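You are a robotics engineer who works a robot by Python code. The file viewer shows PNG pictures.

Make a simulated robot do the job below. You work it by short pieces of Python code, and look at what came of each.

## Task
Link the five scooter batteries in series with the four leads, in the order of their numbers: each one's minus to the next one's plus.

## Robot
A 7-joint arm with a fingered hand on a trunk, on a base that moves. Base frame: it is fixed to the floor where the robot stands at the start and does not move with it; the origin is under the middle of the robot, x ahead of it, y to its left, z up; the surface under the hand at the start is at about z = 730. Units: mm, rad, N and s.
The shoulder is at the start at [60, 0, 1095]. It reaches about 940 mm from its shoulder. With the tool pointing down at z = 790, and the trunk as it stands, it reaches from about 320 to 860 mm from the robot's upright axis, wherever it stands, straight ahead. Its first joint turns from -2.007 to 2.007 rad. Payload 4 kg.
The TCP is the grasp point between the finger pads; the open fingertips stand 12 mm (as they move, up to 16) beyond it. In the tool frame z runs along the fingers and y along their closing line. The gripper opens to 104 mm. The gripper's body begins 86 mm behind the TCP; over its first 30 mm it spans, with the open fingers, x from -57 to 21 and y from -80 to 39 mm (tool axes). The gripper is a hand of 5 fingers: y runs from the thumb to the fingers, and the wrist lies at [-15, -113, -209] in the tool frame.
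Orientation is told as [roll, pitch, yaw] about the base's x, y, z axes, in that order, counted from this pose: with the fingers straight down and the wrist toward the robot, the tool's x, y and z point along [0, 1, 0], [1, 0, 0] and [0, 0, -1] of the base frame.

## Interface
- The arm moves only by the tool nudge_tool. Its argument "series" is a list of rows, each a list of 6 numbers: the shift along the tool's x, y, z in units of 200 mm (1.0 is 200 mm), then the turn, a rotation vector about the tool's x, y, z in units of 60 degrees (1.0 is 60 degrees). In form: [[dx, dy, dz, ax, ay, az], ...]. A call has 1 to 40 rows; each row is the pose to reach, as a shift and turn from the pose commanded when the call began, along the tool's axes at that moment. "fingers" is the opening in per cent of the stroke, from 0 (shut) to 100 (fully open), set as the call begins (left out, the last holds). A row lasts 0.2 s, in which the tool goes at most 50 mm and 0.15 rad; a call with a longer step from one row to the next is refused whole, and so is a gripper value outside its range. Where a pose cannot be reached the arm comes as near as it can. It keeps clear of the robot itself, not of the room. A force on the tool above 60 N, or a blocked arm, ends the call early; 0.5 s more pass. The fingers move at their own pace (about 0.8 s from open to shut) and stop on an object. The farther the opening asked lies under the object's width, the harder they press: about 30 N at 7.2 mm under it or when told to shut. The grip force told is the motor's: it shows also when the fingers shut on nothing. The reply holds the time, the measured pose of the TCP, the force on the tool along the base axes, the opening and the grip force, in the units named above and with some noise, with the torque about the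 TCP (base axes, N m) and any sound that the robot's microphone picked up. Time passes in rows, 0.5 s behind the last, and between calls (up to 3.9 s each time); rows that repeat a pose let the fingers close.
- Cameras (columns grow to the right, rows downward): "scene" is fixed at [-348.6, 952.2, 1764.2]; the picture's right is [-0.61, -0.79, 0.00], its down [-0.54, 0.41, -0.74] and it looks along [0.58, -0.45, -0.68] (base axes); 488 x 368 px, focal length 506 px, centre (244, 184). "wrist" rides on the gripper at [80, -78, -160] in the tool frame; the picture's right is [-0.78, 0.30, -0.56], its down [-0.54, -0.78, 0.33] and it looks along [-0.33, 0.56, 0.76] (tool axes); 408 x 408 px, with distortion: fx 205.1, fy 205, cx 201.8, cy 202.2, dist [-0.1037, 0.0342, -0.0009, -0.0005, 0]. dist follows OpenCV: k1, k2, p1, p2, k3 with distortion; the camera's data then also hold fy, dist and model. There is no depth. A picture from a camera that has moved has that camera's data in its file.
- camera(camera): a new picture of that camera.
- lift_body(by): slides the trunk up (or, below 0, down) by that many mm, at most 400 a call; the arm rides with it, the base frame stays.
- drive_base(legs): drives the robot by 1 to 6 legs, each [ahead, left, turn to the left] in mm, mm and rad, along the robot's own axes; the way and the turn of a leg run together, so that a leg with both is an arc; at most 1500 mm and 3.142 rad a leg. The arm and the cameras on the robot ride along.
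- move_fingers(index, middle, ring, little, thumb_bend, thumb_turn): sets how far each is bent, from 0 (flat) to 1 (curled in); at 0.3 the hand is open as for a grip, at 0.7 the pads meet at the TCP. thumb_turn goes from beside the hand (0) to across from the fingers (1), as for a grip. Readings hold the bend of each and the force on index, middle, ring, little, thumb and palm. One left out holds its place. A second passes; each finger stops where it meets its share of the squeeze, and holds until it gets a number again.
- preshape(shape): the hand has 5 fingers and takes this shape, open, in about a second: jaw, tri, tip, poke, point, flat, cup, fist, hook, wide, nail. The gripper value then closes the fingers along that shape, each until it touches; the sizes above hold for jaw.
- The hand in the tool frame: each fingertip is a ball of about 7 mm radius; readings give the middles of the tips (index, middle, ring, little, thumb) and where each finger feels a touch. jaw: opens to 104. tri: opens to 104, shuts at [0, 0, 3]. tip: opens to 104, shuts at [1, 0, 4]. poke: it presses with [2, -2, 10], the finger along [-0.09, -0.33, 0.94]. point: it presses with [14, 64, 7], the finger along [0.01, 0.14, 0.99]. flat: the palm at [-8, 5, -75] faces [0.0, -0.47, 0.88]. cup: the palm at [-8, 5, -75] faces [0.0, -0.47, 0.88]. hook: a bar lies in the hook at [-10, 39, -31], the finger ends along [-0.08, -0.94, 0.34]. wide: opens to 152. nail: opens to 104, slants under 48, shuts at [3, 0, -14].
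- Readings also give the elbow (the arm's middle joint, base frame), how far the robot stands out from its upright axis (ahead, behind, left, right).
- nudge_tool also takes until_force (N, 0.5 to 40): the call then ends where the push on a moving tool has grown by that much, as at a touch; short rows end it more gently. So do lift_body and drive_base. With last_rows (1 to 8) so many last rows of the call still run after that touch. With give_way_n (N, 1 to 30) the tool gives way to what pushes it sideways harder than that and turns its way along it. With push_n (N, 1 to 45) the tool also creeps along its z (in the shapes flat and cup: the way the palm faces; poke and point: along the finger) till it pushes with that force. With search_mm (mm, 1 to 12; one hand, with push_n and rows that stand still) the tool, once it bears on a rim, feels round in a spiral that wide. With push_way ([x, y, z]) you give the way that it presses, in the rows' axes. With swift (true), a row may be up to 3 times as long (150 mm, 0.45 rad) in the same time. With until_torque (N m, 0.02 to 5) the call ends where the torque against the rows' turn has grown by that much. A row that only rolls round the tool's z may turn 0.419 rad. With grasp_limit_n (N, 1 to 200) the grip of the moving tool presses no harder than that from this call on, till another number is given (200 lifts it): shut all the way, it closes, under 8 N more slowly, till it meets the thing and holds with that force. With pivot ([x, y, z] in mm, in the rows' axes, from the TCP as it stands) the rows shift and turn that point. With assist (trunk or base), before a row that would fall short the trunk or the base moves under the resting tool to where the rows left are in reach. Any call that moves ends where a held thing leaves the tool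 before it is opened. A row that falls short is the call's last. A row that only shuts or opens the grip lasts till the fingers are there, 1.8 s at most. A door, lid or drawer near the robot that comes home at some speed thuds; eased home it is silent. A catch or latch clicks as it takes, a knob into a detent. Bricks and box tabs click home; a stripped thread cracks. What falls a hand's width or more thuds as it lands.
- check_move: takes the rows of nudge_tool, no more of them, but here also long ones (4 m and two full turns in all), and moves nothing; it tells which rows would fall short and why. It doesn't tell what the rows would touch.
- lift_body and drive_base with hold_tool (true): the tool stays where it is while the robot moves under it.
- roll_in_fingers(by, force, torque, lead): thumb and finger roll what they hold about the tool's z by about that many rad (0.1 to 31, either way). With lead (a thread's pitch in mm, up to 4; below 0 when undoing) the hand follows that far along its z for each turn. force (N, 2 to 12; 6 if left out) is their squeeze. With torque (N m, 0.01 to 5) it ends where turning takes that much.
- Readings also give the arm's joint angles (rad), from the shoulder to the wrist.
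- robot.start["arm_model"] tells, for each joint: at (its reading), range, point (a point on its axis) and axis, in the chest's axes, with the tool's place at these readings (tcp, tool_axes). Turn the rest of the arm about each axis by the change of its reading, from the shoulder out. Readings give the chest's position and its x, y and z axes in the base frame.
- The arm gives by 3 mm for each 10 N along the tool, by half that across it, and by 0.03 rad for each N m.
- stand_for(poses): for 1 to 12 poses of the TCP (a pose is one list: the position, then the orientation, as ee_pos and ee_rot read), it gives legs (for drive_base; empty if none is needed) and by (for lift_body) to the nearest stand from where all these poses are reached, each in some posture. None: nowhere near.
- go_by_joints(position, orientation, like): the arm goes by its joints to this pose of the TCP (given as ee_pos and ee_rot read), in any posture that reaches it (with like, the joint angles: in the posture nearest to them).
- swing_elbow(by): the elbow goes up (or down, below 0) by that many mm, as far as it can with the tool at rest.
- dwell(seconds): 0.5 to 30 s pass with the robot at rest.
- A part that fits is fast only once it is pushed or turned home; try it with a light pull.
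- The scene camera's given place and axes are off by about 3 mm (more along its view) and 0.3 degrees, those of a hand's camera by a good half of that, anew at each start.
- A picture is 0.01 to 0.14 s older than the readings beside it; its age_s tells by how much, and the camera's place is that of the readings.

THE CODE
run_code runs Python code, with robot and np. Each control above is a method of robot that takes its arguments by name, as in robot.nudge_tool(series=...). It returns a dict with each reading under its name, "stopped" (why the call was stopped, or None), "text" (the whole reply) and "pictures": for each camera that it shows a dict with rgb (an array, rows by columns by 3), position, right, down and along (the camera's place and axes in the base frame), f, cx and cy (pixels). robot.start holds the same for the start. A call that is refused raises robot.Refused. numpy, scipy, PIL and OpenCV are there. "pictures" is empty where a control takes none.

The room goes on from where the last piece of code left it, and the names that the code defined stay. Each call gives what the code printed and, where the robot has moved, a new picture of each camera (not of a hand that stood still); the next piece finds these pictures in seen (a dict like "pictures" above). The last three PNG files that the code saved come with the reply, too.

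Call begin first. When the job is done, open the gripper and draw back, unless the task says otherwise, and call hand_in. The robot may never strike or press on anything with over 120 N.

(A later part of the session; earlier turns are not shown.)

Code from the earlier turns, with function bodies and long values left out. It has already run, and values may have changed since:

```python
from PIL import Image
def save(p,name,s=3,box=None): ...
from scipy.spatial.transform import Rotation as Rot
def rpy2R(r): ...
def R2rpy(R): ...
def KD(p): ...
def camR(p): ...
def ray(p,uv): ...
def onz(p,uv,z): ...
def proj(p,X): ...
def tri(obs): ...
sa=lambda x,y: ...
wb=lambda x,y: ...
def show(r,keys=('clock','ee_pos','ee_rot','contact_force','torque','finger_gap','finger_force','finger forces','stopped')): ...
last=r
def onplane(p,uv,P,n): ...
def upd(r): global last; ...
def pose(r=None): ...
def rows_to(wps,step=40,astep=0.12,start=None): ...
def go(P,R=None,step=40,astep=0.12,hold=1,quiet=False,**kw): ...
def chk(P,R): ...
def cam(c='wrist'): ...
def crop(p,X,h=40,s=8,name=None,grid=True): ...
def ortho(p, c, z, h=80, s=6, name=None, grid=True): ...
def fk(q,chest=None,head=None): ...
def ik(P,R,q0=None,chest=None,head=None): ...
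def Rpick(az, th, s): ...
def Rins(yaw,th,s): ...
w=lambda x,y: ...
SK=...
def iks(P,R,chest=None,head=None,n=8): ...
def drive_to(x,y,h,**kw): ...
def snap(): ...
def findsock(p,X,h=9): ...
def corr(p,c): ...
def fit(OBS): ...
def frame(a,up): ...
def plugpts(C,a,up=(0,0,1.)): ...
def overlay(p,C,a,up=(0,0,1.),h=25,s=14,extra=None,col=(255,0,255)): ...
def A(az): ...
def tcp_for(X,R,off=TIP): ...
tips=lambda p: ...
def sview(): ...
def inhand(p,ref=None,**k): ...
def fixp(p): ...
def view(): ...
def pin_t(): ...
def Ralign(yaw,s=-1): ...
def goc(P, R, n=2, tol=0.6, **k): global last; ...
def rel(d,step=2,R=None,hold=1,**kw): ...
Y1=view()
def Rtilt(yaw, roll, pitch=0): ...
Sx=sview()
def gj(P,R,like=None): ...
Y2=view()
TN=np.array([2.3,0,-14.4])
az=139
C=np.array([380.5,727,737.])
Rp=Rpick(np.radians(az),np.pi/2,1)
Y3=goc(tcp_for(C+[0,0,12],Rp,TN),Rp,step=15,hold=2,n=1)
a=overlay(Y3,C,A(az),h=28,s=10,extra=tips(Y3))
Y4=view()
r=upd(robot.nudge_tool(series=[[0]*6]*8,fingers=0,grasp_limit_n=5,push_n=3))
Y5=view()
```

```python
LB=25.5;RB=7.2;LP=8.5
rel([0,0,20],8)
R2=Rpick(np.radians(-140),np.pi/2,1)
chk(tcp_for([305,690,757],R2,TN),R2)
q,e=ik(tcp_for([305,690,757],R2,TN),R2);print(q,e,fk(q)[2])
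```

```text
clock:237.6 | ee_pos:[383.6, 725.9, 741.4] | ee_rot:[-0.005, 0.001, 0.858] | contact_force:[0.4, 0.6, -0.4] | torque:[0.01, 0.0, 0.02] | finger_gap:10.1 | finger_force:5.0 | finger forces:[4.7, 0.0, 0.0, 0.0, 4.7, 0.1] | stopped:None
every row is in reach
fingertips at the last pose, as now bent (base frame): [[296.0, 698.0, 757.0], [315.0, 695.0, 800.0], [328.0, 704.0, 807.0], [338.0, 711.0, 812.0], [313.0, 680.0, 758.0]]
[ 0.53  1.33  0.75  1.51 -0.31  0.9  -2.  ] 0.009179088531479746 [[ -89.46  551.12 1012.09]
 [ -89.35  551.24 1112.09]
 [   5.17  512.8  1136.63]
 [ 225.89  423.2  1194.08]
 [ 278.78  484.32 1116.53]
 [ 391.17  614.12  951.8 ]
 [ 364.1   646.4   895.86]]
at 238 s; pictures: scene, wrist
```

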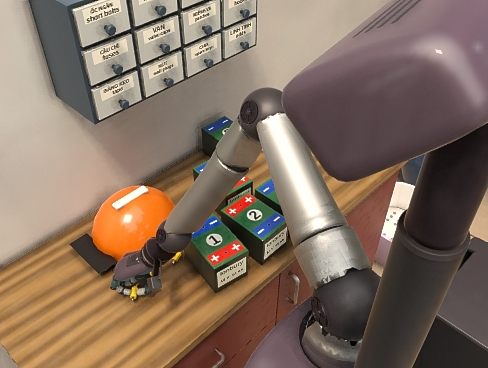

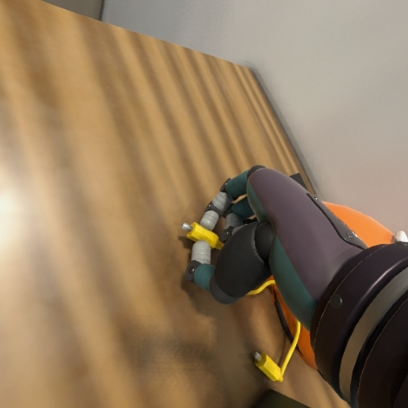

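```python
go(tcp_for([330,715,760],Rpick(np.radians(175),np.pi/2,1),TN),Rpick(np.radians(175),np.pi/2,1),step=15,quiet=True)
go(tcp_for([305,700,750],R2,TN),R2,step=15,hold=2);print(last['joint angles'],last['elbow'])
rel([0,0,-16],1.5,until_force=2)
r=upd(robot.nudge_tool(series=[[0]*6]*3,fingers=30));show(r)
rel([0,0,60],10)
Y1=view();Sx=sview()
Image.fromarray(np.hstack([ortho(Y1,(320,690),737,50,6),ortho(Sx,(320,690),737,50,6)])).save('a.png')
```

```text
clock:241.5 | ee_pos:[308.4, 702.9, 734.3] | ee_rot:[-0.002, -0.003, 2.263] | contact_force:[-0.5, -0.8, -0.4] | torque:[-0.02, 0.0, 0.02] | finger_gap:9.4 | finger_force:4.9 | finger forces:[4.9, 0.0, 0.0, 0.1, 5.0, 0.1] | stopped:None
[0.593, 1.45, 0.904, 1.491, -0.538, 0.932, -1.845] [225.1, 400.6, 1156.5]
clock:243.9 | ee_pos:[308.8, 703.9, 725.0] | ee_rot:[-0.002, -0.003, 2.263] | contact_force:[0.1, 0.5, 0.3] | torque:[0.01, 0.0, -0.01] | finger_gap:8.9 | finger_force:5.2 | finger forces:[5.7, 0.0, 0.0, 0.0, 5.5, 0.0] | stopped:stopped in row 9: the force on the tool changed by as much as was asked; the commanded pose now lies on the row's line, as far along as the tool got
clock:245.4 | ee_pos:[308.8, 703.8, 724.9] | ee_rot:[-0.002, -0.003, 2.263] | contact_force:[-1.0, 0.0, 0.6] | torque:[0.04, -0.02, 0.02] | finger_gap:32.1 | finger_force:0.1 | finger forces:[0.0, 0.1, 0.0, 0.1, 0.0, 0.0] | stopped:None
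clock:247.1 | ee_pos:[306.3, 703.1, 784.8] | ee_rot:[-0.002, -0.003, 2.263] | contact_force:[-0.3, -0.4, -0.4] | torque:[0.01, 0.0, 0.01] | finger_gap:32.0 | finger_force:0.0 | finger forces:[0.0, 0.0, 0.0, 0.0, 0.1, 0.0] | stopped:None
at 247 s; pictures: scene, wrist, a.png
```

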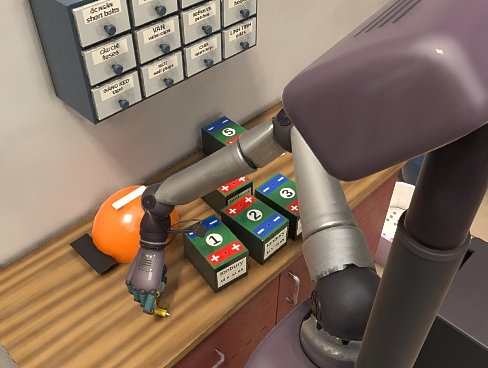

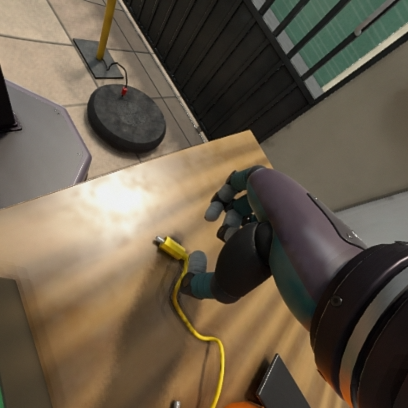

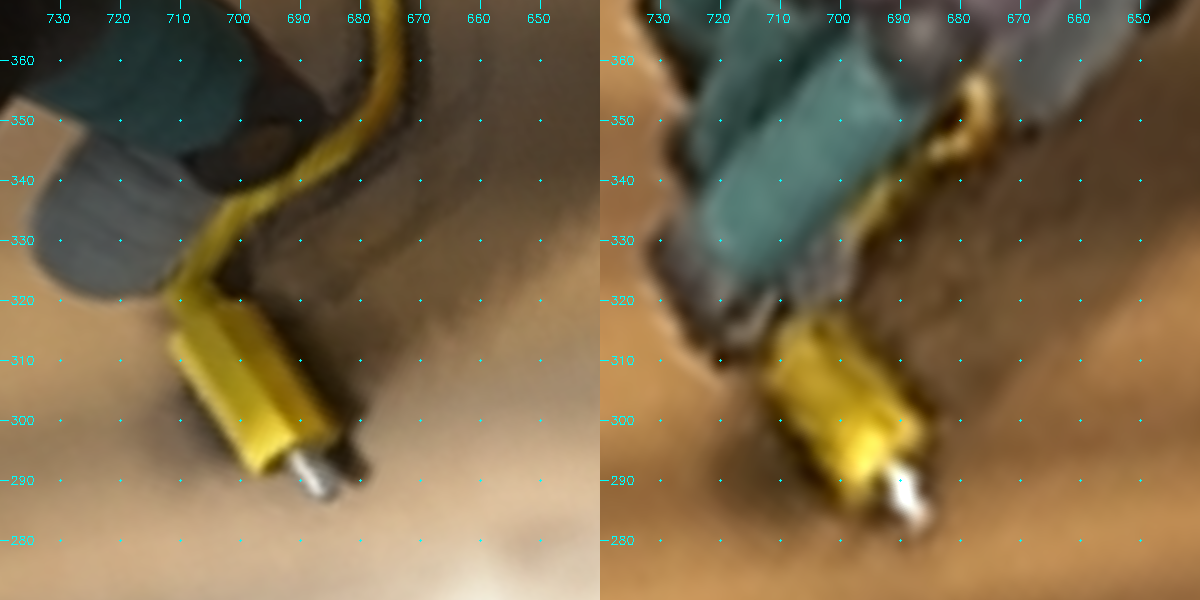

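```python
th=np.radians(43)
az=-146;C=np.array([304,699,737.]);Rp=Rpick(np.radians(az),th,-1)
go([320,690,880],rpy2R([0,0,1.6]),quiet=True)
go([330,670,880],rpy2R([0,0,0.3]),quiet=True,hold=2);print(last['joint angles'],last['elbow'])
Y1=view()
go([310,700,860],rpy2R([-0.3,0,-0.6]),quiet=True)
Y2=goc(tcp_for(C+[0,0,35],Rp,TN),Rp,hold=2,n=1,fingers=24);print(last['joint angles'],last['elbow'])
Sx=sview()
Image.fromarray(np.hstack([overlay(Y1,C,A(az),h=20,s=14),overlay(Y2,C,A(az),h=28,s=10),overlay(Sx,C,A(az),h=14,s=20)])).save('a.png')
```

```text
[0.257, 0.588, 0.375, 2.18, 0.417, -0.267, -0.606] [105.8, 531.4, 1405.1]
err [ 0.32  0.05 -0.08]
[-0.454, 1.302, 0.037, 1.223, 2.487, -1.482, -1.461] [188.8, 740.4, 1205.7]
at 256 s; pictures: scene, wrist, a.png
```

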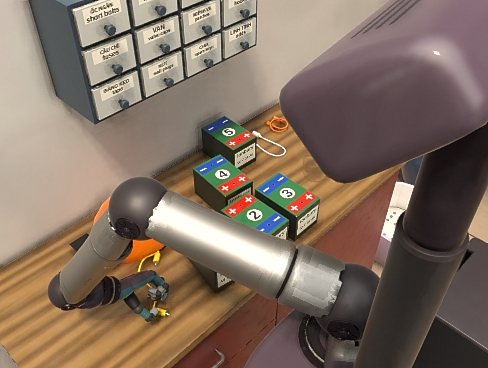

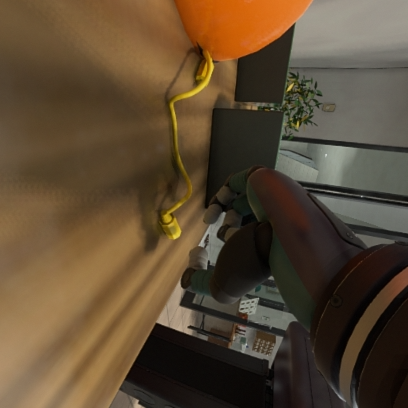

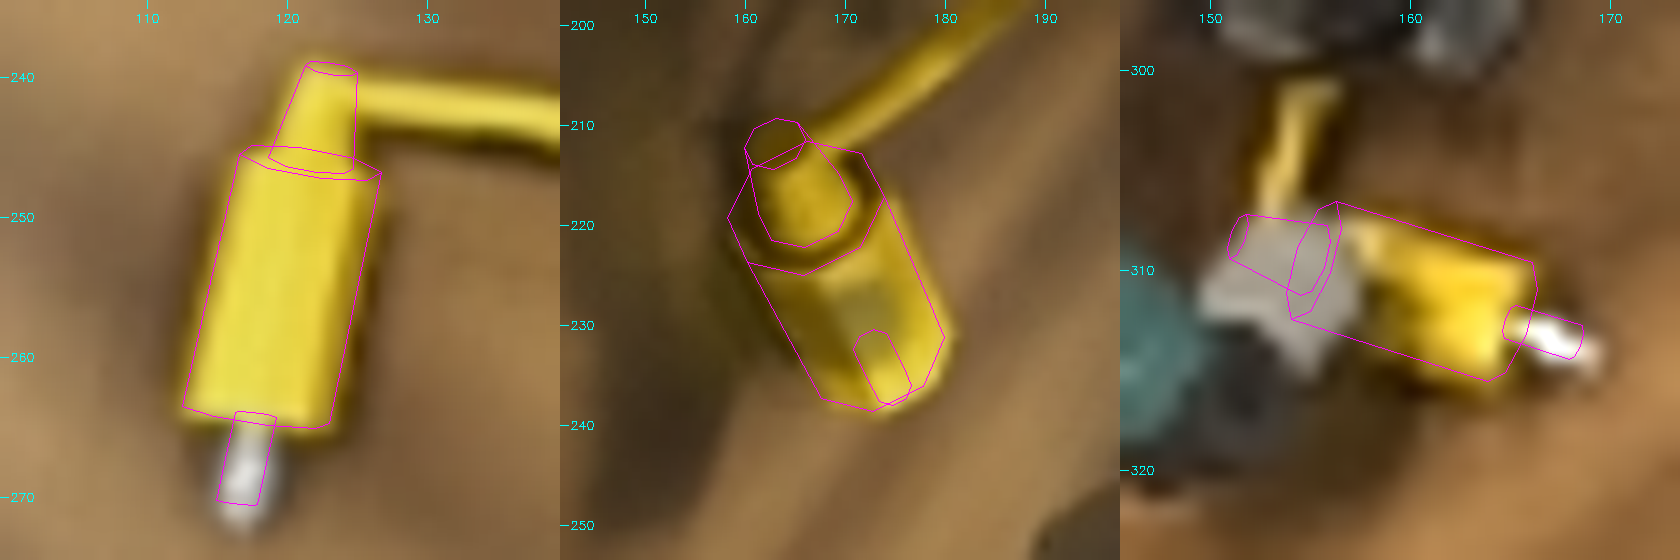

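```python
LP=9.5
C=np.array([303.6,698.6,737.2]);G=C-A(az)*1.5
Y3=goc(tcp_for(G+[0,0,10],Rp,TN),Rp,step=10,hold=2,n=1)
rel([0,0,-14],1.5,until_force=2.5)
Y4=view();print(tips(Y4),last['fingertips'])
Image.fromarray(np.hstack([overlay(Y3,C,A(az),h=28,s=10),overlay(Y4,C,A(az),h=28,s=10,extra=tips(Y4))])).save('a.png')
```

```text
err [-0.71  0.62 -0.87]
clock:260.4 | ee_pos:[295.0, 693.4, 728.9] | ee_rot:[-0.816, 0.0, -0.98] | contact_force:[0.0, 0.2, 1.1] | torque:[0.03, 0.01, -0.01] | finger_gap:25.5 | finger_force:0.0 | finger forces:[0.1, 0.1, 0.0, 0.1, 1.0, 0.0] | stopped:stopped in row 10: the force on the tool changed by as much as was asked; the commanded pose now lies on the row's line, as far along as the tool got
[[314.67 680.98 736.91]
 [293.7  715.55 738.08]] [[1.8, 20.3, -13.3], [-8.6, -3.8, -47.1], [-24.7, -6.8, -55.8], [-35.5, -7.7, -62.3], [2.2, -20.1, -15.4]]
at 260 s; pictures: scene, wrist, a.png
```

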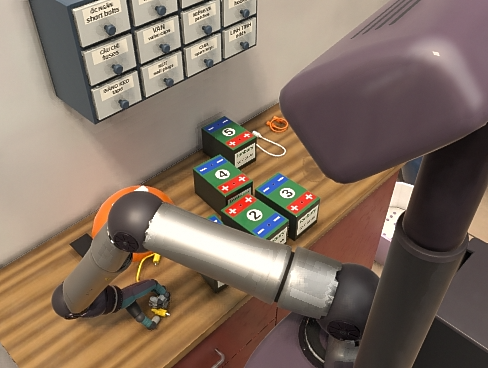

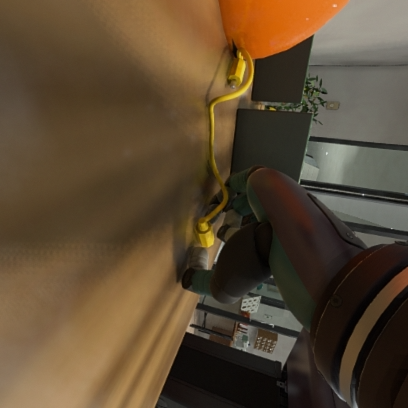

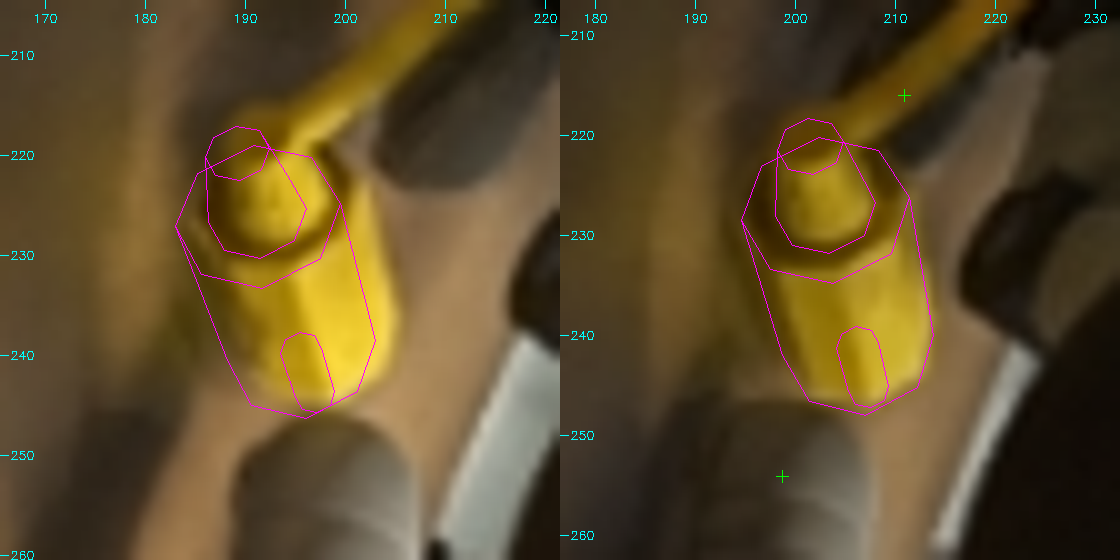

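```python
def dn(): return [float(t) for t in pose()[1].T@np.array([0,0,-1.])]
r=upd(robot.nudge_tool(series=[[0]*6]*8,fingers=0,grasp_limit_n=5,push_n=3,push_way=dn()));show(r);print(r['fingertips'])
Y5=view();print(tips(Y5))
Ct=Y5['R'].T@(C-Y5['P']);at=Y5['R'].T@A(az);ut=Y5['R'].T@np.array([0,0,1.]);print(Ct,at)
r=upd(robot.nudge_tool(series=[[0]*6]*5,fingers=0,grasp_limit_n=12));show(r);print(r['fingertips'])
rel([0,0,25],8,hold=2);print(last['fingertips'])
Y6=view();Sx=sview()
Image.fromarray(np.hstack([inhand(Y5,h=20,s=14,extra=tips(Y5)),inhand(Y6,h=20,s=14,extra=tips(Y6)),inhand(Sx,Y6,h=14,s=20,extra=tips(Y6))])).save('a.png')
```

```text
clock:263.0 | ee_pos:[294.9, 693.8, 729.3] | ee_rot:[-0.816, -0.002, -0.98] | contact_force:[1.1, 0.4, 3.0] | torque:[0.04, -0.03, -0.02] | finger_gap:10.2 | finger_force:5.1 | finger forces:[7.3, 0.1, 0.0, 0.0, 7.1, 0.0] | stopped:None
[[2.5, 12.0, -12.5], [-8.3, -3.4, -56.4], [-25.3, -6.3, -63.3], [-37.0, -6.1, -68.9], [2.9, -14.7, -14.5]]
[[309.39 688.59 737.3 ]
 [295.99 711.75 738.33]]
[  3.07   0.46 -12.99] [-0.68  0.    0.73]
clock:264.1 | ee_pos:[294.9, 693.7, 729.4] | ee_rot:[-0.816, -0.002, -0.98] | contact_force:[1.1, -0.9, 3.0] | torque:[0.01, -0.1, -0.03] | finger_gap:10.1 | finger_force:12.2 | finger forces:[12.4, 0.1, 0.0, 0.1, 10.7, 0.1] | stopped:None
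[[2.5, 12.0, -12.5], [-8.5, -3.1, -58.6], [-25.0, -5.2, -65.0], [-37.5, -4.5, -70.0], [2.9, -14.7, -14.5]]
clock:265.4 | ee_pos:[293.4, 693.7, 754.0] | ee_rot:[-0.821, -0.002, -0.981] | contact_force:[0.3, -0.7, 0.0] | torque:[-0.01, -0.01, -0.04] | finger_gap:8.9 | finger_force:5.4 | finger forces:[6.9, 0.0, 0.1, 0.0, 7.0, 0.0] | stopped:None
[[3.4, 11.4, -12.9], [-9.9, -1.4, -58.0], [-25.0, -5.2, -65.0], [-37.5, -4.5, -70.0], [2.9, -14.7, -14.5]]
at 265 s; pictures: scene, wrist, a.png
```

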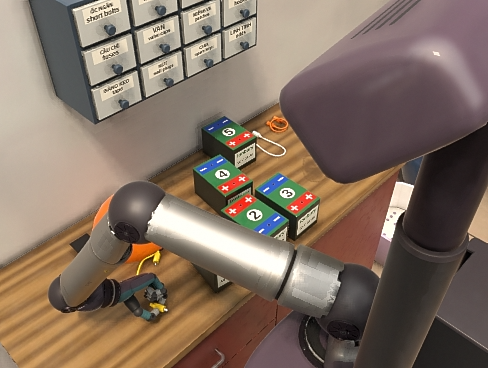

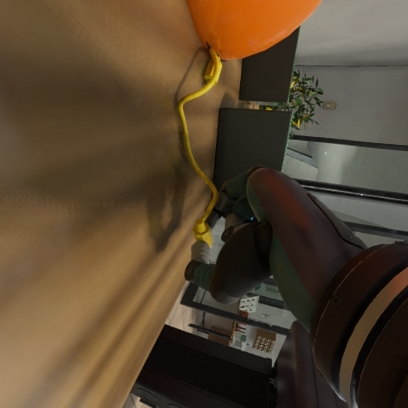

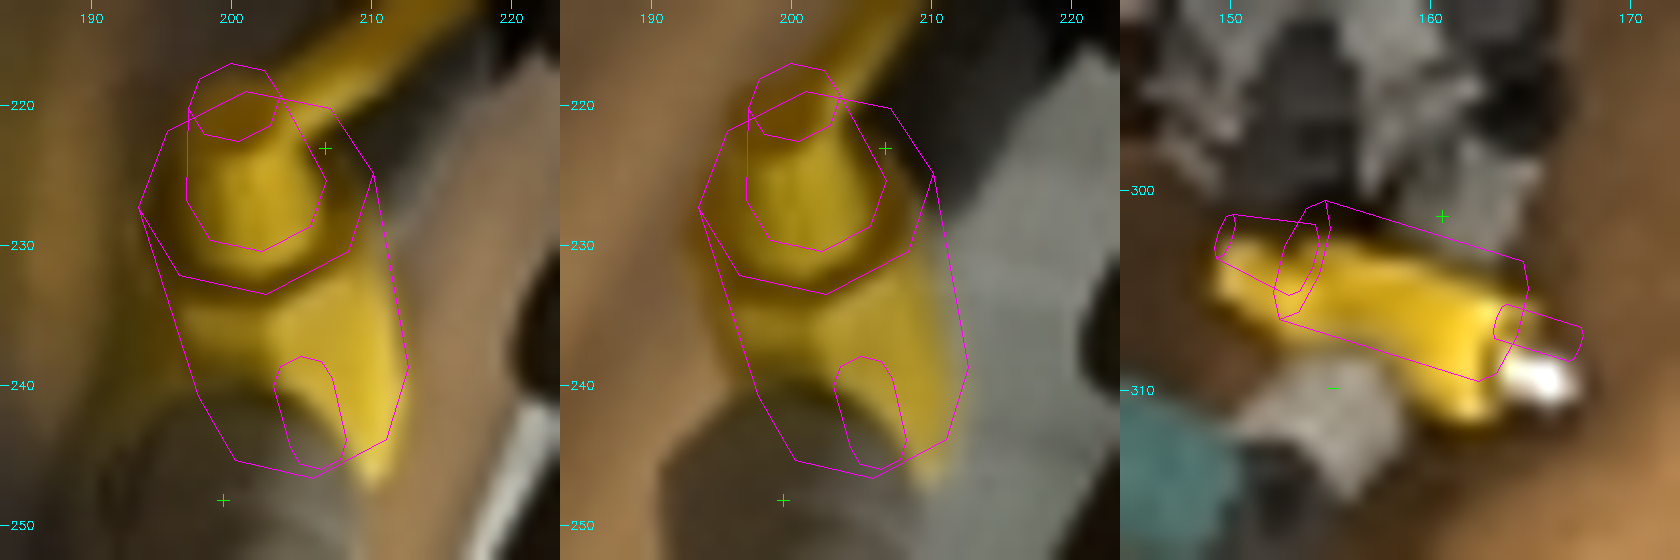

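```python
Ct=Ct+np.array([0,-2,0])
go([320,690,850],rpy2R([-0.6,0,-0.8]),step=20,astep=0.08,quiet=True)
go([350,660,950],rpy2R([-0.1,0,-0.4]),step=20,astep=0.08,quiet=True);print(last['joint angles'],last['elbow'])
go([350,650,1030],Rins(-0.1,th,-1),step=20,astep=0.08,hold=3);print(last['joint angles'],last['elbow'],last['fingertips'])
Y6=view();Sx=sview()
Image.fromarray(np.hstack([inhand(Y6,h=20,s=14,extra=tips(Y6)),inhand(Sx,Y6,h=14,s=20,extra=tips(Y6)),crop(Sx,(350,650,900),70,4)])).save('a.png')
```

```text
[-0.311, 0.429, -0.014, 2.012, 2.044, -0.597, -1.419] [41.3, 615.8, 1431.1]
clock:272.7 | ee_pos:[350.1, 649.8, 1027.2] | ee_rot:[0.757, -0.002, -0.099] | contact_force:[-0.1, 0.5, 0.2] | torque:[0.0, -0.02, -0.01] | finger_gap:8.8 | finger_force:5.2 | finger forces:[6.2, 0.0, 0.0, 0.0, 6.1, 0.0] | stopped:None
[1.332, 0.693, 1.269, 2.196, 1.866, 0.033, -1.745] [-7.0, 342.9, 1380.0] [[3.4, 11.4, -12.9], [-9.9, -1.4, -58.0], [-25.0, -5.2, -65.0], [-37.5, -4.5, -70.0], [2.9, -14.7, -14.5]]
at 273 s; pictures: scene, wrist, a.png
```

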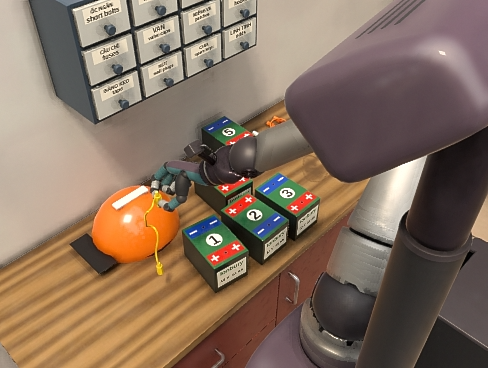

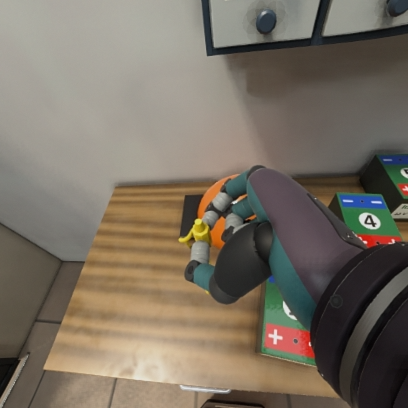

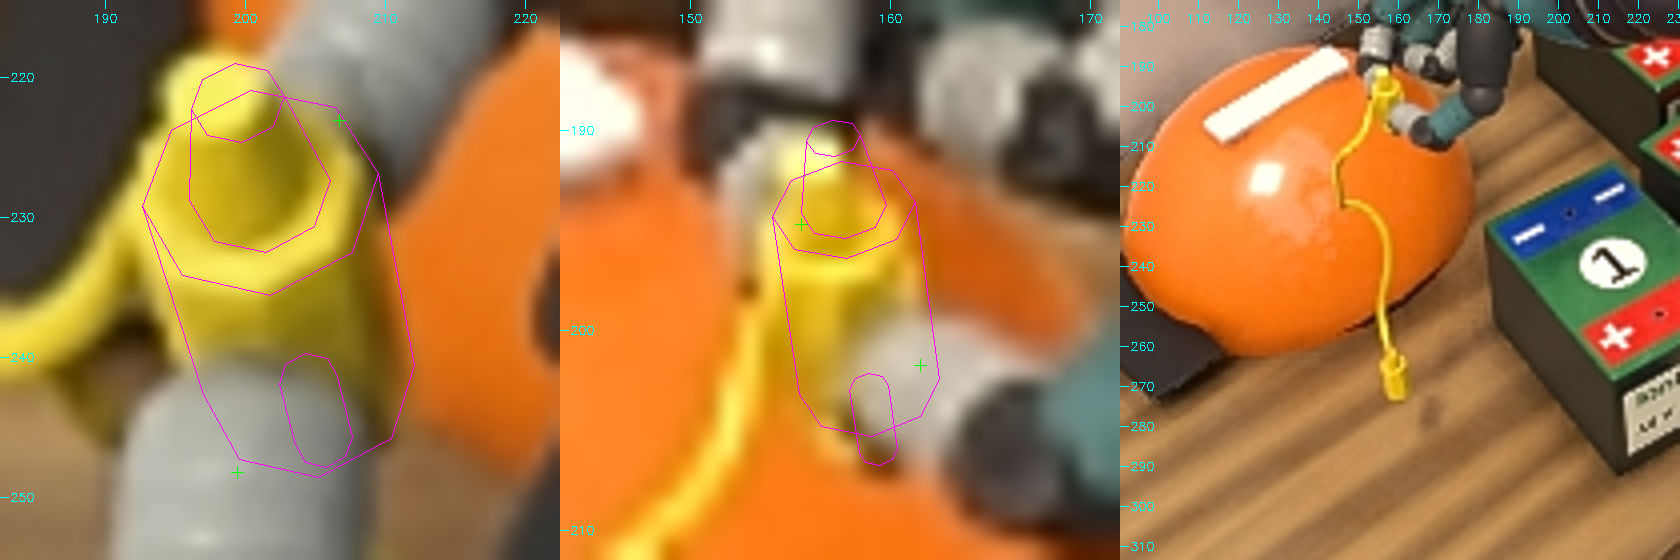

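```python
out=np.array([np.cos(th),0,np.sin(th)])
Ct=Ct+out*1.5
Ri=Rins(-0.1,th,-1)
go([318,635,975],Ri,step=15,quiet=True)
go([340,630,925],Ri,step=12,hold=0,quiet=True)
go([365,600,885],Ri,step=12,hold=0,quiet=True)
Y7=goc(SK['1-']+[0,0,12]-Ri@pin_t(),Ri,step=12,hold=2,n=1);print(last['joint angles'],last['elbow'],last['fingertips'],last['finger forces'])
Sx=sview()
Image.fromarray(np.vstack([np.hstack([inhand(Y7,h=20,s=14,extra=[SK['1-']]),inhand(Sx,Y7,h=14,s=20,extra=[SK['1-']])]),np.hstack([crop(Y7,Y7['P']+Y7['R']@Ct,20,14),crop(Sx,Y7['P']+Y7['R']@Ct,14,20)])])).save('a.png')
```

```text
err [-0.48  0.7  -0.6 ]
[1.15, 1.096, 0.67, 1.866, 1.449, 0.342, -1.766] [74.4, 287.3, 1269.8] [[3.4, 11.4, -12.9], [-9.9, -1.4, -58.0], [-24.8, -5.0, -64.4], [-37.5, -4.5, -70.0], [2.9, -14.7, -14.5]] [6.0, 0.1, 0.0, 0.0, 6.0, 0.0]
at 283 s; pictures: scene, wrist, a.png
```

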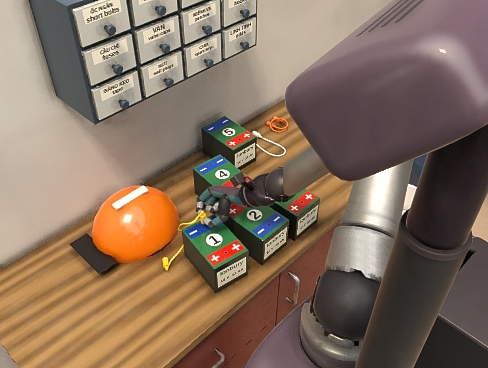

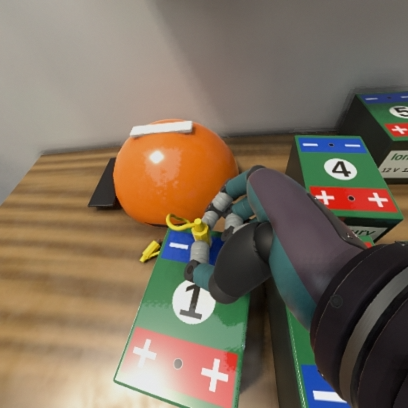

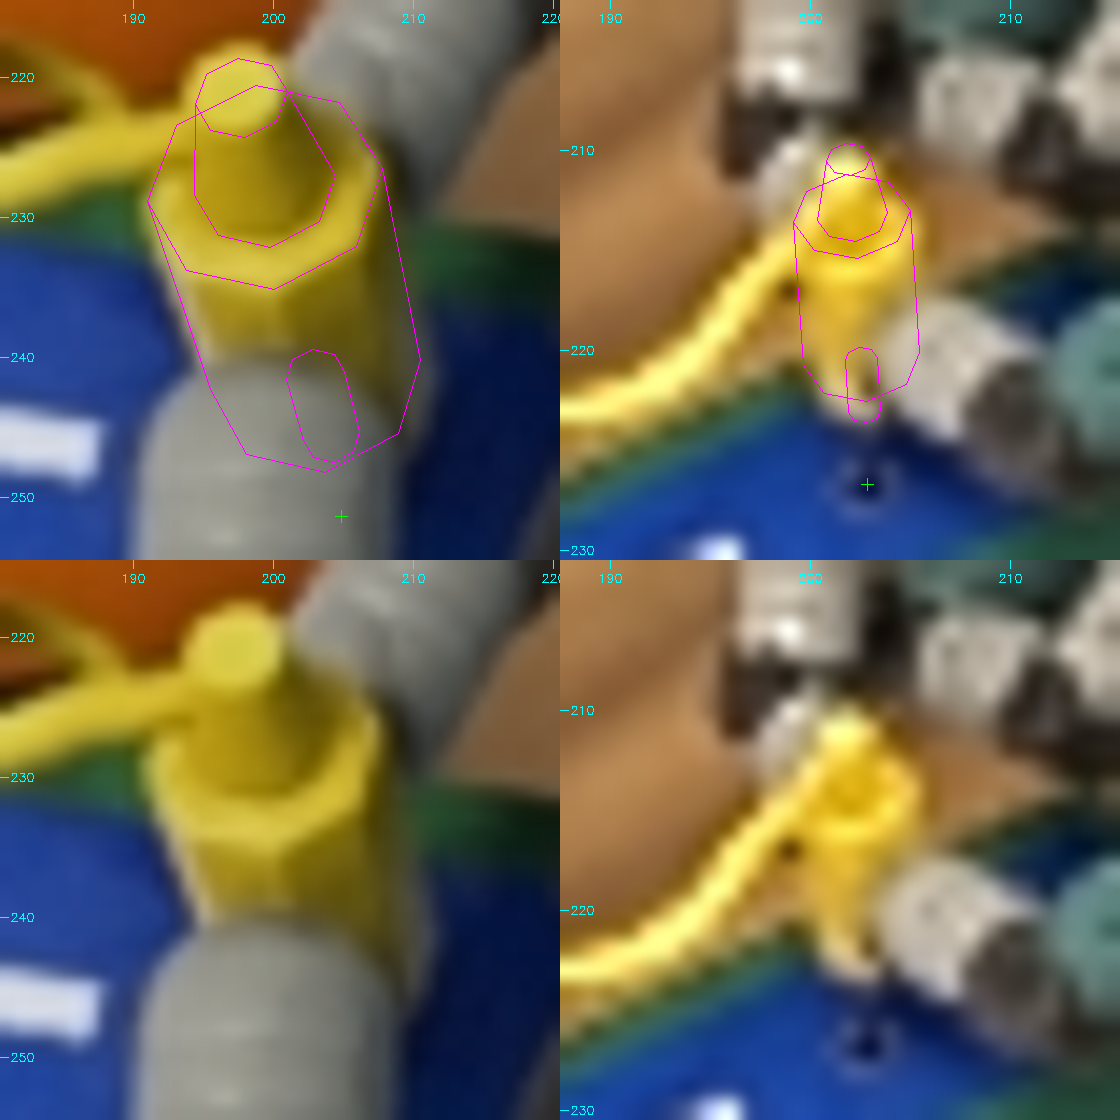

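```python
Ct=Ct+at*1.0
at=np.array([-np.sin(np.radians(44.5)),0,np.cos(np.radians(44.5))]);Ct=Ct-out*0.3
Ri=Ralign(-0.1)
def pinpos(v): return v['P']+v['R']@pin_t()
def trim(Xpin,R,n=3,tol=0.5):
    for i in range(n):
        v=view(); e=Xpin-pinpos(v); print('  trim',e)
        if np.linalg.norm(e[:2])<tol and abs(e[2])<1.5 and Rot.from_matrix(v['R'].T@R).magnitude()<0.02: return v
        rows=rows_to([(Xpin-R@pin_t(),R)],step=6,start=(v['P'],v['R'])); upd(robot.nudge_tool(series=rows+[rows[-1]]))
    v=view(); print('  trim end',Xpin-pinpos(v)); return v
print([view()['P'] for i in range(3)])
Y8=trim(SK['1-']+[0,0,4],Ri)
r=rel([0,0,-9],0.7,until_force=2)
Y9=view();Sx=sview();print('pin',pinpos(Y9)-SK['1-'])
Image.fromarray(np.hstack([inhand(Y8,h=20,s=14,extra=[SK['1-']]),inhand(Y9,h=20,s=14,extra=[SK['1-']]),inhand(Sx,Y9,h=14,s=20,extra=[SK['1-']])])).save('a.png')
```

```text
[array([398.71, 515.79, 850.54]), array([398.71, 515.79, 850.54]), array([398.71, 515.79, 850.54])]
  trim [-0.35  1.49 -7.57]
  trim [ 1.2   0.4  -1.57]
  trim [-0.33  0.95  1.88]
  trim end [ 0.92 -0.44 -0.04]
clock:287.6 | ee_pos:[398.8, 517.9, 839.1] | ee_rot:[0.775, -0.001, -0.1] | contact_force:[0.4, 0.6, 0.8] | torque:[-0.01, 0.01, -0.01] | finger_gap:8.7 | finger_force:6.8 | finger forces:[7.2, 0.0, 0.0, 0.1, 7.2, 0.0] | stopped:stopped in row 10: the force on the tool changed by as much as was asked; the commanded pose now lies on the row's line, as far along as the tool got
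pin [-0.56  0.1  -0.51]
at 288 s; pictures: scene, wrist, a.png
```

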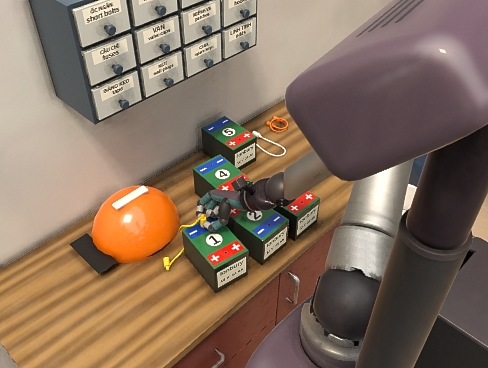

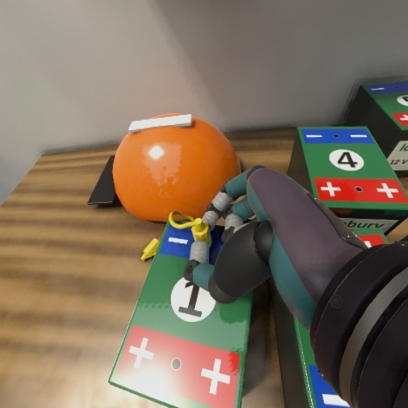

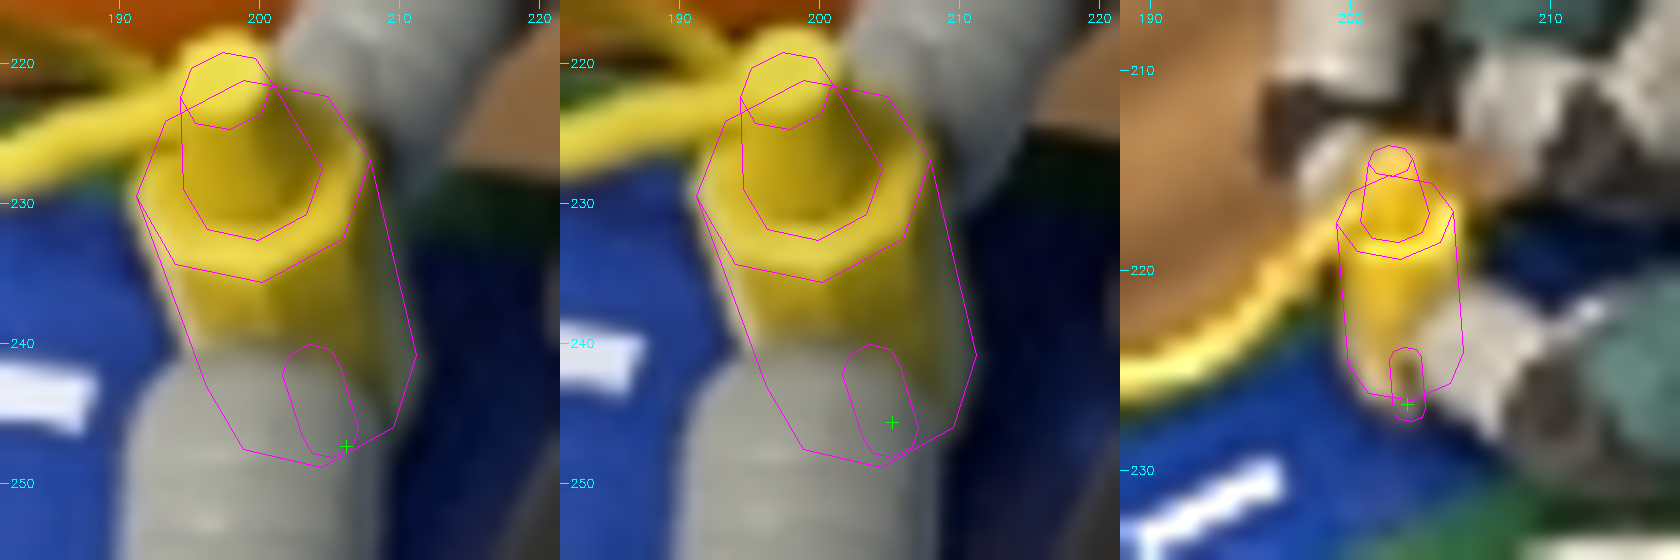

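```python
r=upd(robot.nudge_tool(series=[[0]*6]*6,push_n=3.5,push_way=dn()));show(r);print(r['text'][-400:])
Y9=view();Sx=sview();print('pin',pinpos(Y9)-SK['1-'],r.get('mean force'))
Image.fromarray(np.hstack([inhand(Y9,h=20,s=14,extra=[SK['1-']]),inhand(Sx,Y9,h=14,s=20,extra=[SK['1-']]),crop(Sx,Y9['P']+Y9['R']@Ct,14,20)])).save('a.png')
```

```text
clock:289.5 | ee_pos:[399.0, 516.4, 837.0] | ee_rot:[0.777, -0.003, -0.099] | contact_force:[3.0, 0.2, 2.3] | torque:[-0.01, -0.01, 0.03] | finger_gap:8.6 | finger_force:9.4 | finger forces:[8.7, 0.0, 0.0, 0.1, 5.8, 0.0] | stopped:None
.663, 1.845, 1.445, 0.354, -1.785]
elbow: [79.7, 281.6, 1259.3]
joints allow a turn about the tool's z of: [6.283, -3.142]
trunk travel left (down, up): [-692.0, 298.0]
robot x, y, heading: [-145.8, 540.9, 0.147]
stands out: [589.0, 276.0, 276.0, 367.0]
chest position: [-148.3, 540.5, 1112.7]
chest axes: [[0.9892, 0.1468, -0.0014], [-0.1468, 0.9892, 0.0007], [0.0014, -0.0005, 1.0]]
stops so far: 1
pin [ 1.96 -0.48 -0.65] [0.69, 0.38, 2.35]
at 289 s; pictures: scene, wrist, a.png
```

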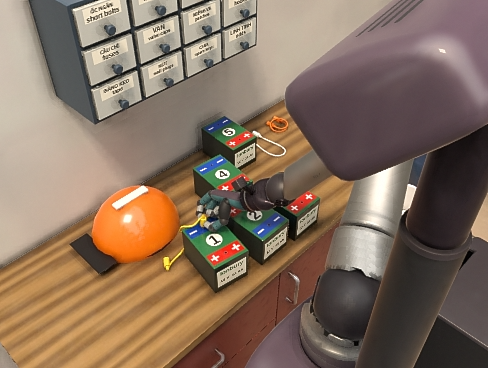

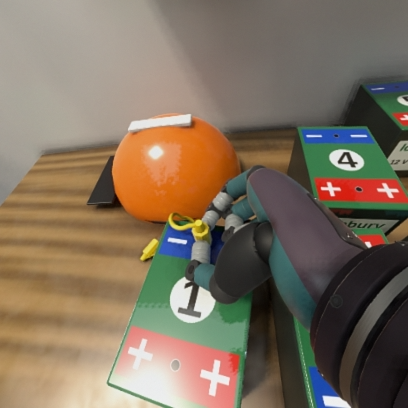

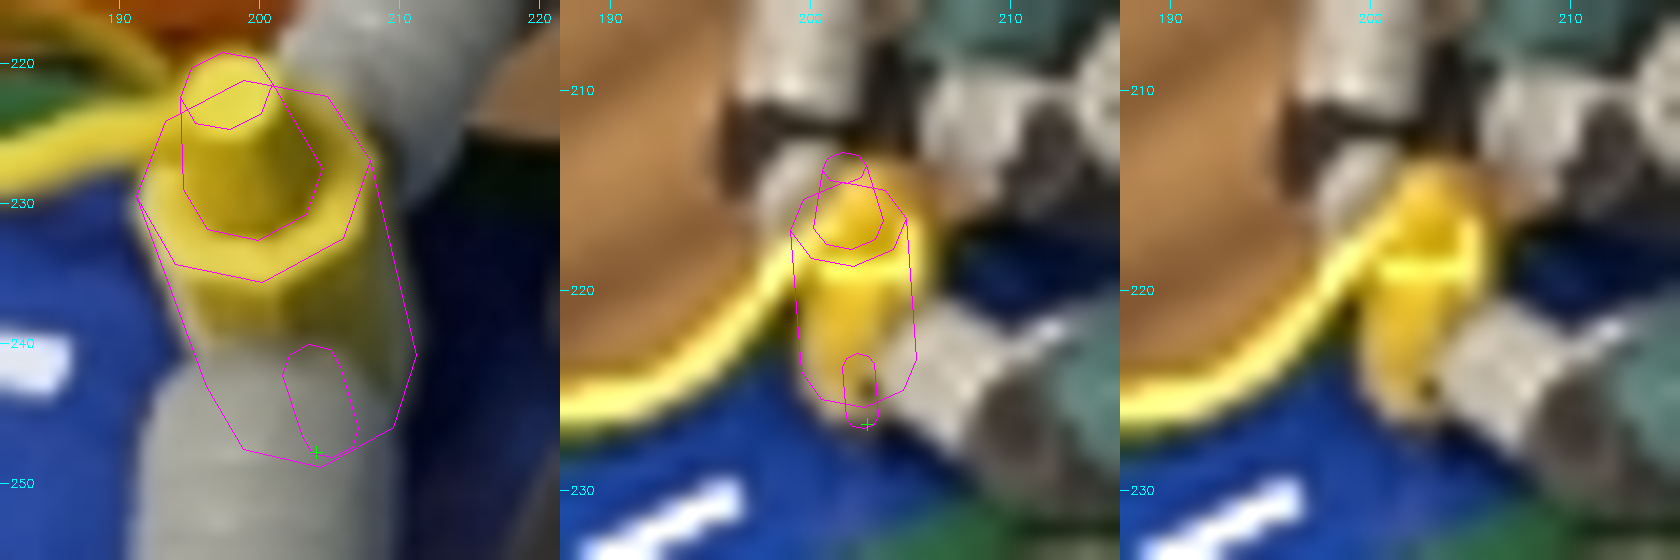

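```python
def press(d=(0,0,0),f=4,n=6,**kw):
    R=pose()[1]; d=np.array(d,float)
    row=[float(t) for t in R.T@d/200]+[0,0,0]
    r=upd(robot.nudge_tool(series=[[t/2 for t in row]]+[row]*(n-1),push_n=f,push_way=dn(),**kw)); show(r); print('mean',r.get('mean force'),[l for l in r['text'].split('\n') if 'sound' in l or 'search' in l or 'heard' in l]); return r
r=press((1.5,0,0),4,8)
Y9=view();Sx=sview();print('pin',pinpos(Y9)-SK['1-'])
def look3(v,S,n): Image.fromarray(np.hstack([inhand(v,h=20,s=14,extra=[SK[n]]),inhand(S,v,h=14,s=20,extra=[SK[n]]),crop(S,v['P']+v['R']@Ct,14,20)])).save('a.png')
look3(Y9,Sx,'1-')
```

```text
clock:291.5 | ee_pos:[400.9, 518.2, 836.1] | ee_rot:[0.777, -0.003, -0.099] | contact_force:[0.4, -0.2, 2.9] | torque:[-0.03, 0.02, -0.01] | finger_gap:8.5 | finger_force:11.8 | finger forces:[11.9, 0.0, 0.1, 0.0, 11.6, 0.1] | stopped:None
mean [0.53, -0.18, 3.37] []
pin [ 0.21 -0.55 -2.36]
at 292 s; pictures: scene, wrist, a.png
```

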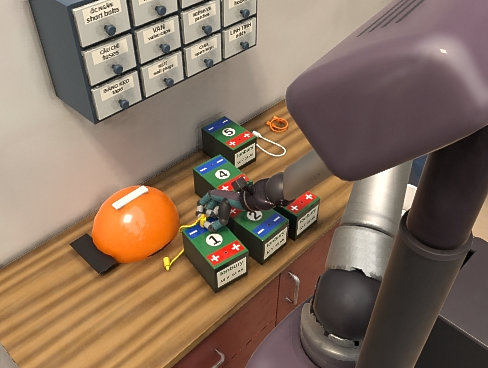

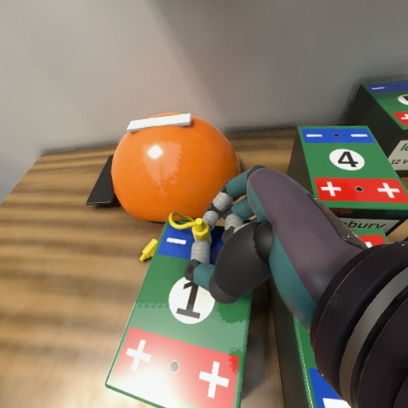

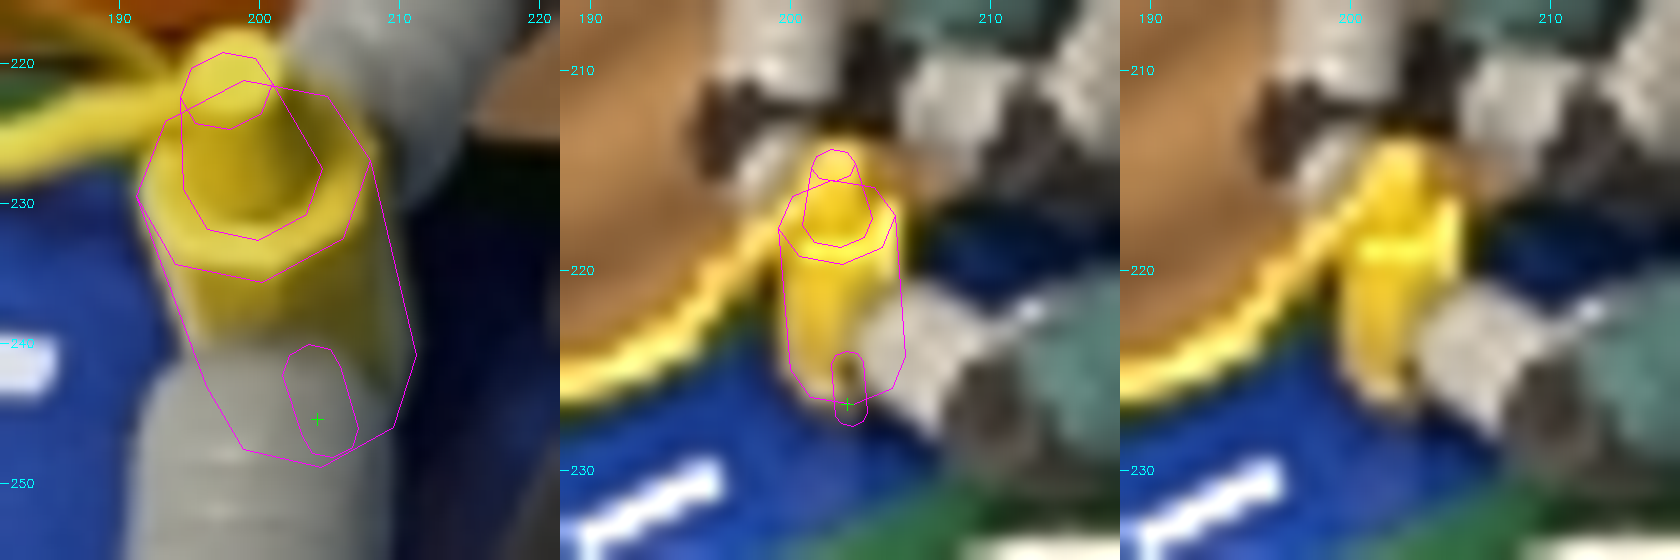

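```python
r=press((0,0,0),8,8)
Y9=view();Sx=sview();print('pin',pinpos(Y9)-SK['1-']);look3(Y9,Sx,'1-');print(r['text'])
```

```text
clock:293.4 | ee_pos:[400.6, 517.6, 834.7] | ee_rot:[0.777, -0.005, -0.099] | contact_force:[1.1, -0.8, 7.4] | torque:[-0.02, -0.03, 0.04] | finger_gap:9.1 | finger_force:12.2 | finger forces:[13.4, 0.1, 0.1, 0.0, 12.1, 0.0] | stopped:None
mean [0.74, -0.33, 5.93] []
pin [ 2.16  0.09 -4.64]
clock: 293.4
ee_pos: [400.6, 517.6, 834.7]
ee_rot: [0.777, -0.005, -0.099]
contact_force: [1.1, -0.8, 7.4]
mean force: [0.74, -0.33, 5.93]
torque: [-0.02, -0.03, 0.04]
finger_gap: 9.1
finger_force: 12.2
shape: nail
bend: [0.74, 1.0, 1.0, 1.0, 0.5, 1.0]
finger forces: [13.4, 0.1, 0.1, 0.0, 12.1, 0.0]
fingertips: [[3.5, 11.6, -12.2], [-9.1, -2.5, -59.3], [-25.0, -4.6, -65.9], [-37.5, -4.5, -70.0], [3.7, -14.1, -15.3]]
touch: [[-0.4, 6.3, -9.2], -, -, -, [0.5, -8.6, -9.4]]
joint angles: [1.148, 1.155, 0.661, 1.836, 1.447, 0.354, -1.792]
elbow: [84.8, 279.5, 1251.5]
joints allow a turn about the tool's z of: [6.283, -3.142]
trunk travel left (down, up): [-692.0, 298.0]
robot x, y, heading: [-145.8, 540.9, 0.147]
stands out: [590.0, 276.0, 276.0, 369.0]
chest position: [-148.9, 540.5, 1112.7]
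chest axes: [[0.9892, 0.1468, -0.0008], [-0.1468, 0.9892, 0.0006], [0.0009, -0.0005, 1.0]]
stops so far: 1
at 293 s; pictures: scene, wrist, a.png
```

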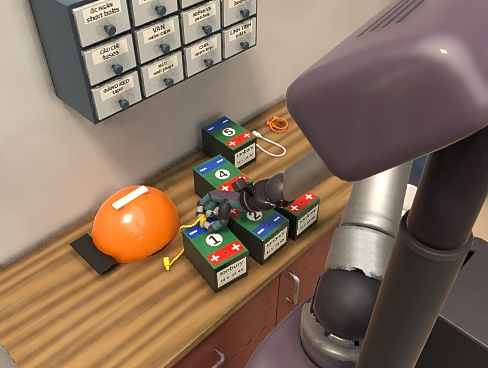

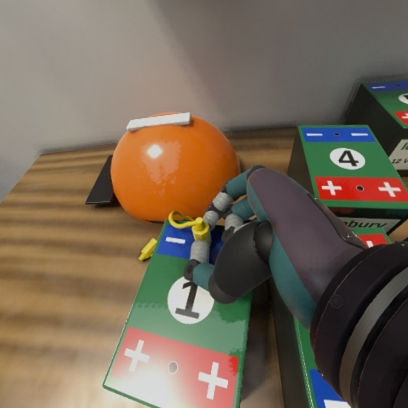

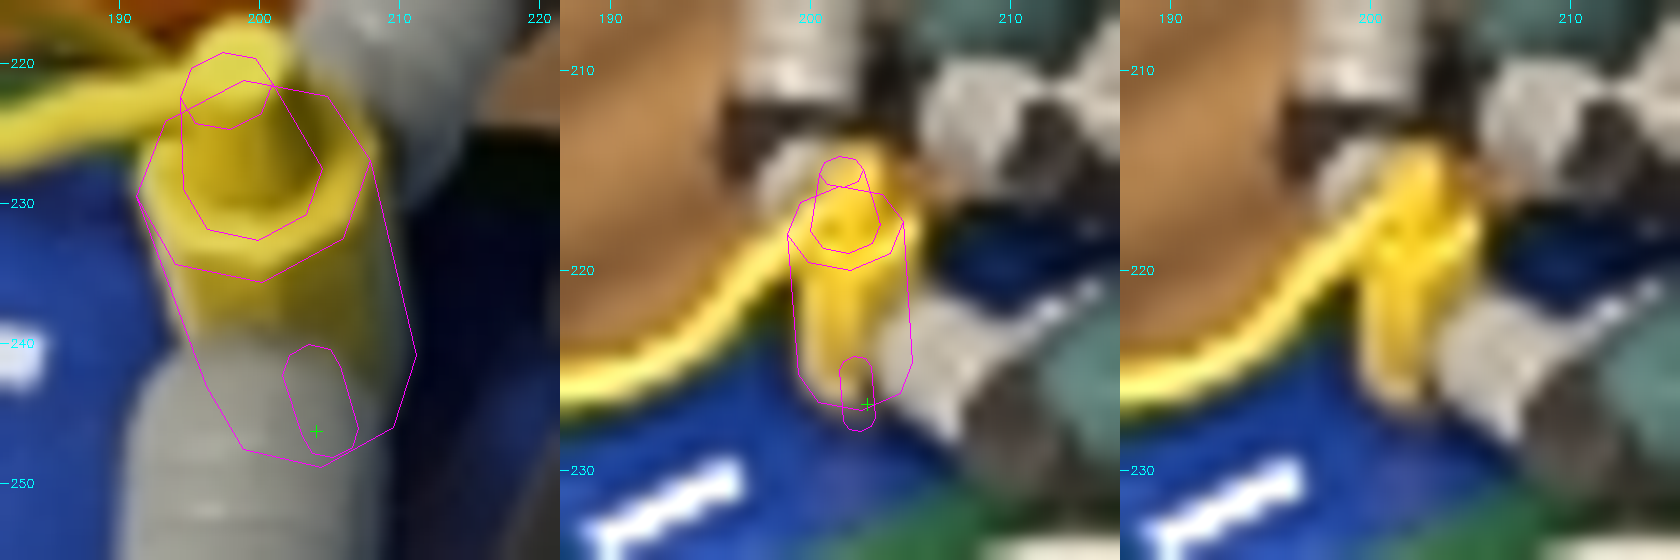

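```python
r=upd(robot.nudge_tool(series=[[0]*6]*5,push_n=10,push_way=dn(),search_mm=3,grasp_limit_n=16));print(r['text'])
Y9=view();Sx=sview();print('pin',pinpos(Y9)-SK['1-']);look3(Y9,Sx,'1-')
```

```text
clock: 308.4
ee_pos: [400.5, 515.4, 829.1]
ee_rot: [0.686, -0.007, -0.083]
contact_force: [3.2, 0.4, 4.3]
mean force: [0.5, -0.75, 6.02]
torque: [-0.02, -0.02, 0.08]
finger_gap: 7.5
finger_force: 15.9
shape: nail
bend: [0.74, 1.0, 1.0, 1.0, 0.5, 1.0]
finger forces: [18.3, 0.2, 0.0, 0.0, 15.9, 0.0]
fingertips: [[4.8, 10.9, -12.7], [-9.1, -2.5, -59.3], [-25.0, -4.6, -65.9], [-37.5, -4.5, -70.0], [4.3, -13.7, -15.0]]
touch: [[2.4, 6.1, -7.8], -, -, -, [1.8, -7.1, -8.7]]
joint angles: [1.154, 1.147, 0.698, 1.854, 1.503, 0.257, -1.901]
elbow: [79.1, 280.3, 1258.3]
joints allow a turn about the tool's z of: [6.283, -3.142]
the tool went since the first touch: [-0.3, -1.4, -4.7]
trunk travel left (down, up): [-692.0, 298.0]
robot x, y, heading: [-145.7, 541.0, 0.149]
stands out: [590.0, 276.0, 276.0, 369.0]
chest position: [-148.4, 540.6, 1112.5]
chest axes: [[0.9891, 0.147, -0.0012], [-0.147, 0.9891, 0.0006], [0.0013, -0.0005, 1.0]]
stops so far: 1
stopped in row 5: it sank and bears again, or is held from two sides; the commanded pose is now the measured one
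pin [ 1.   -2.97 -9.02]
at 308 s; pictures: scene, wrist, a.png
```

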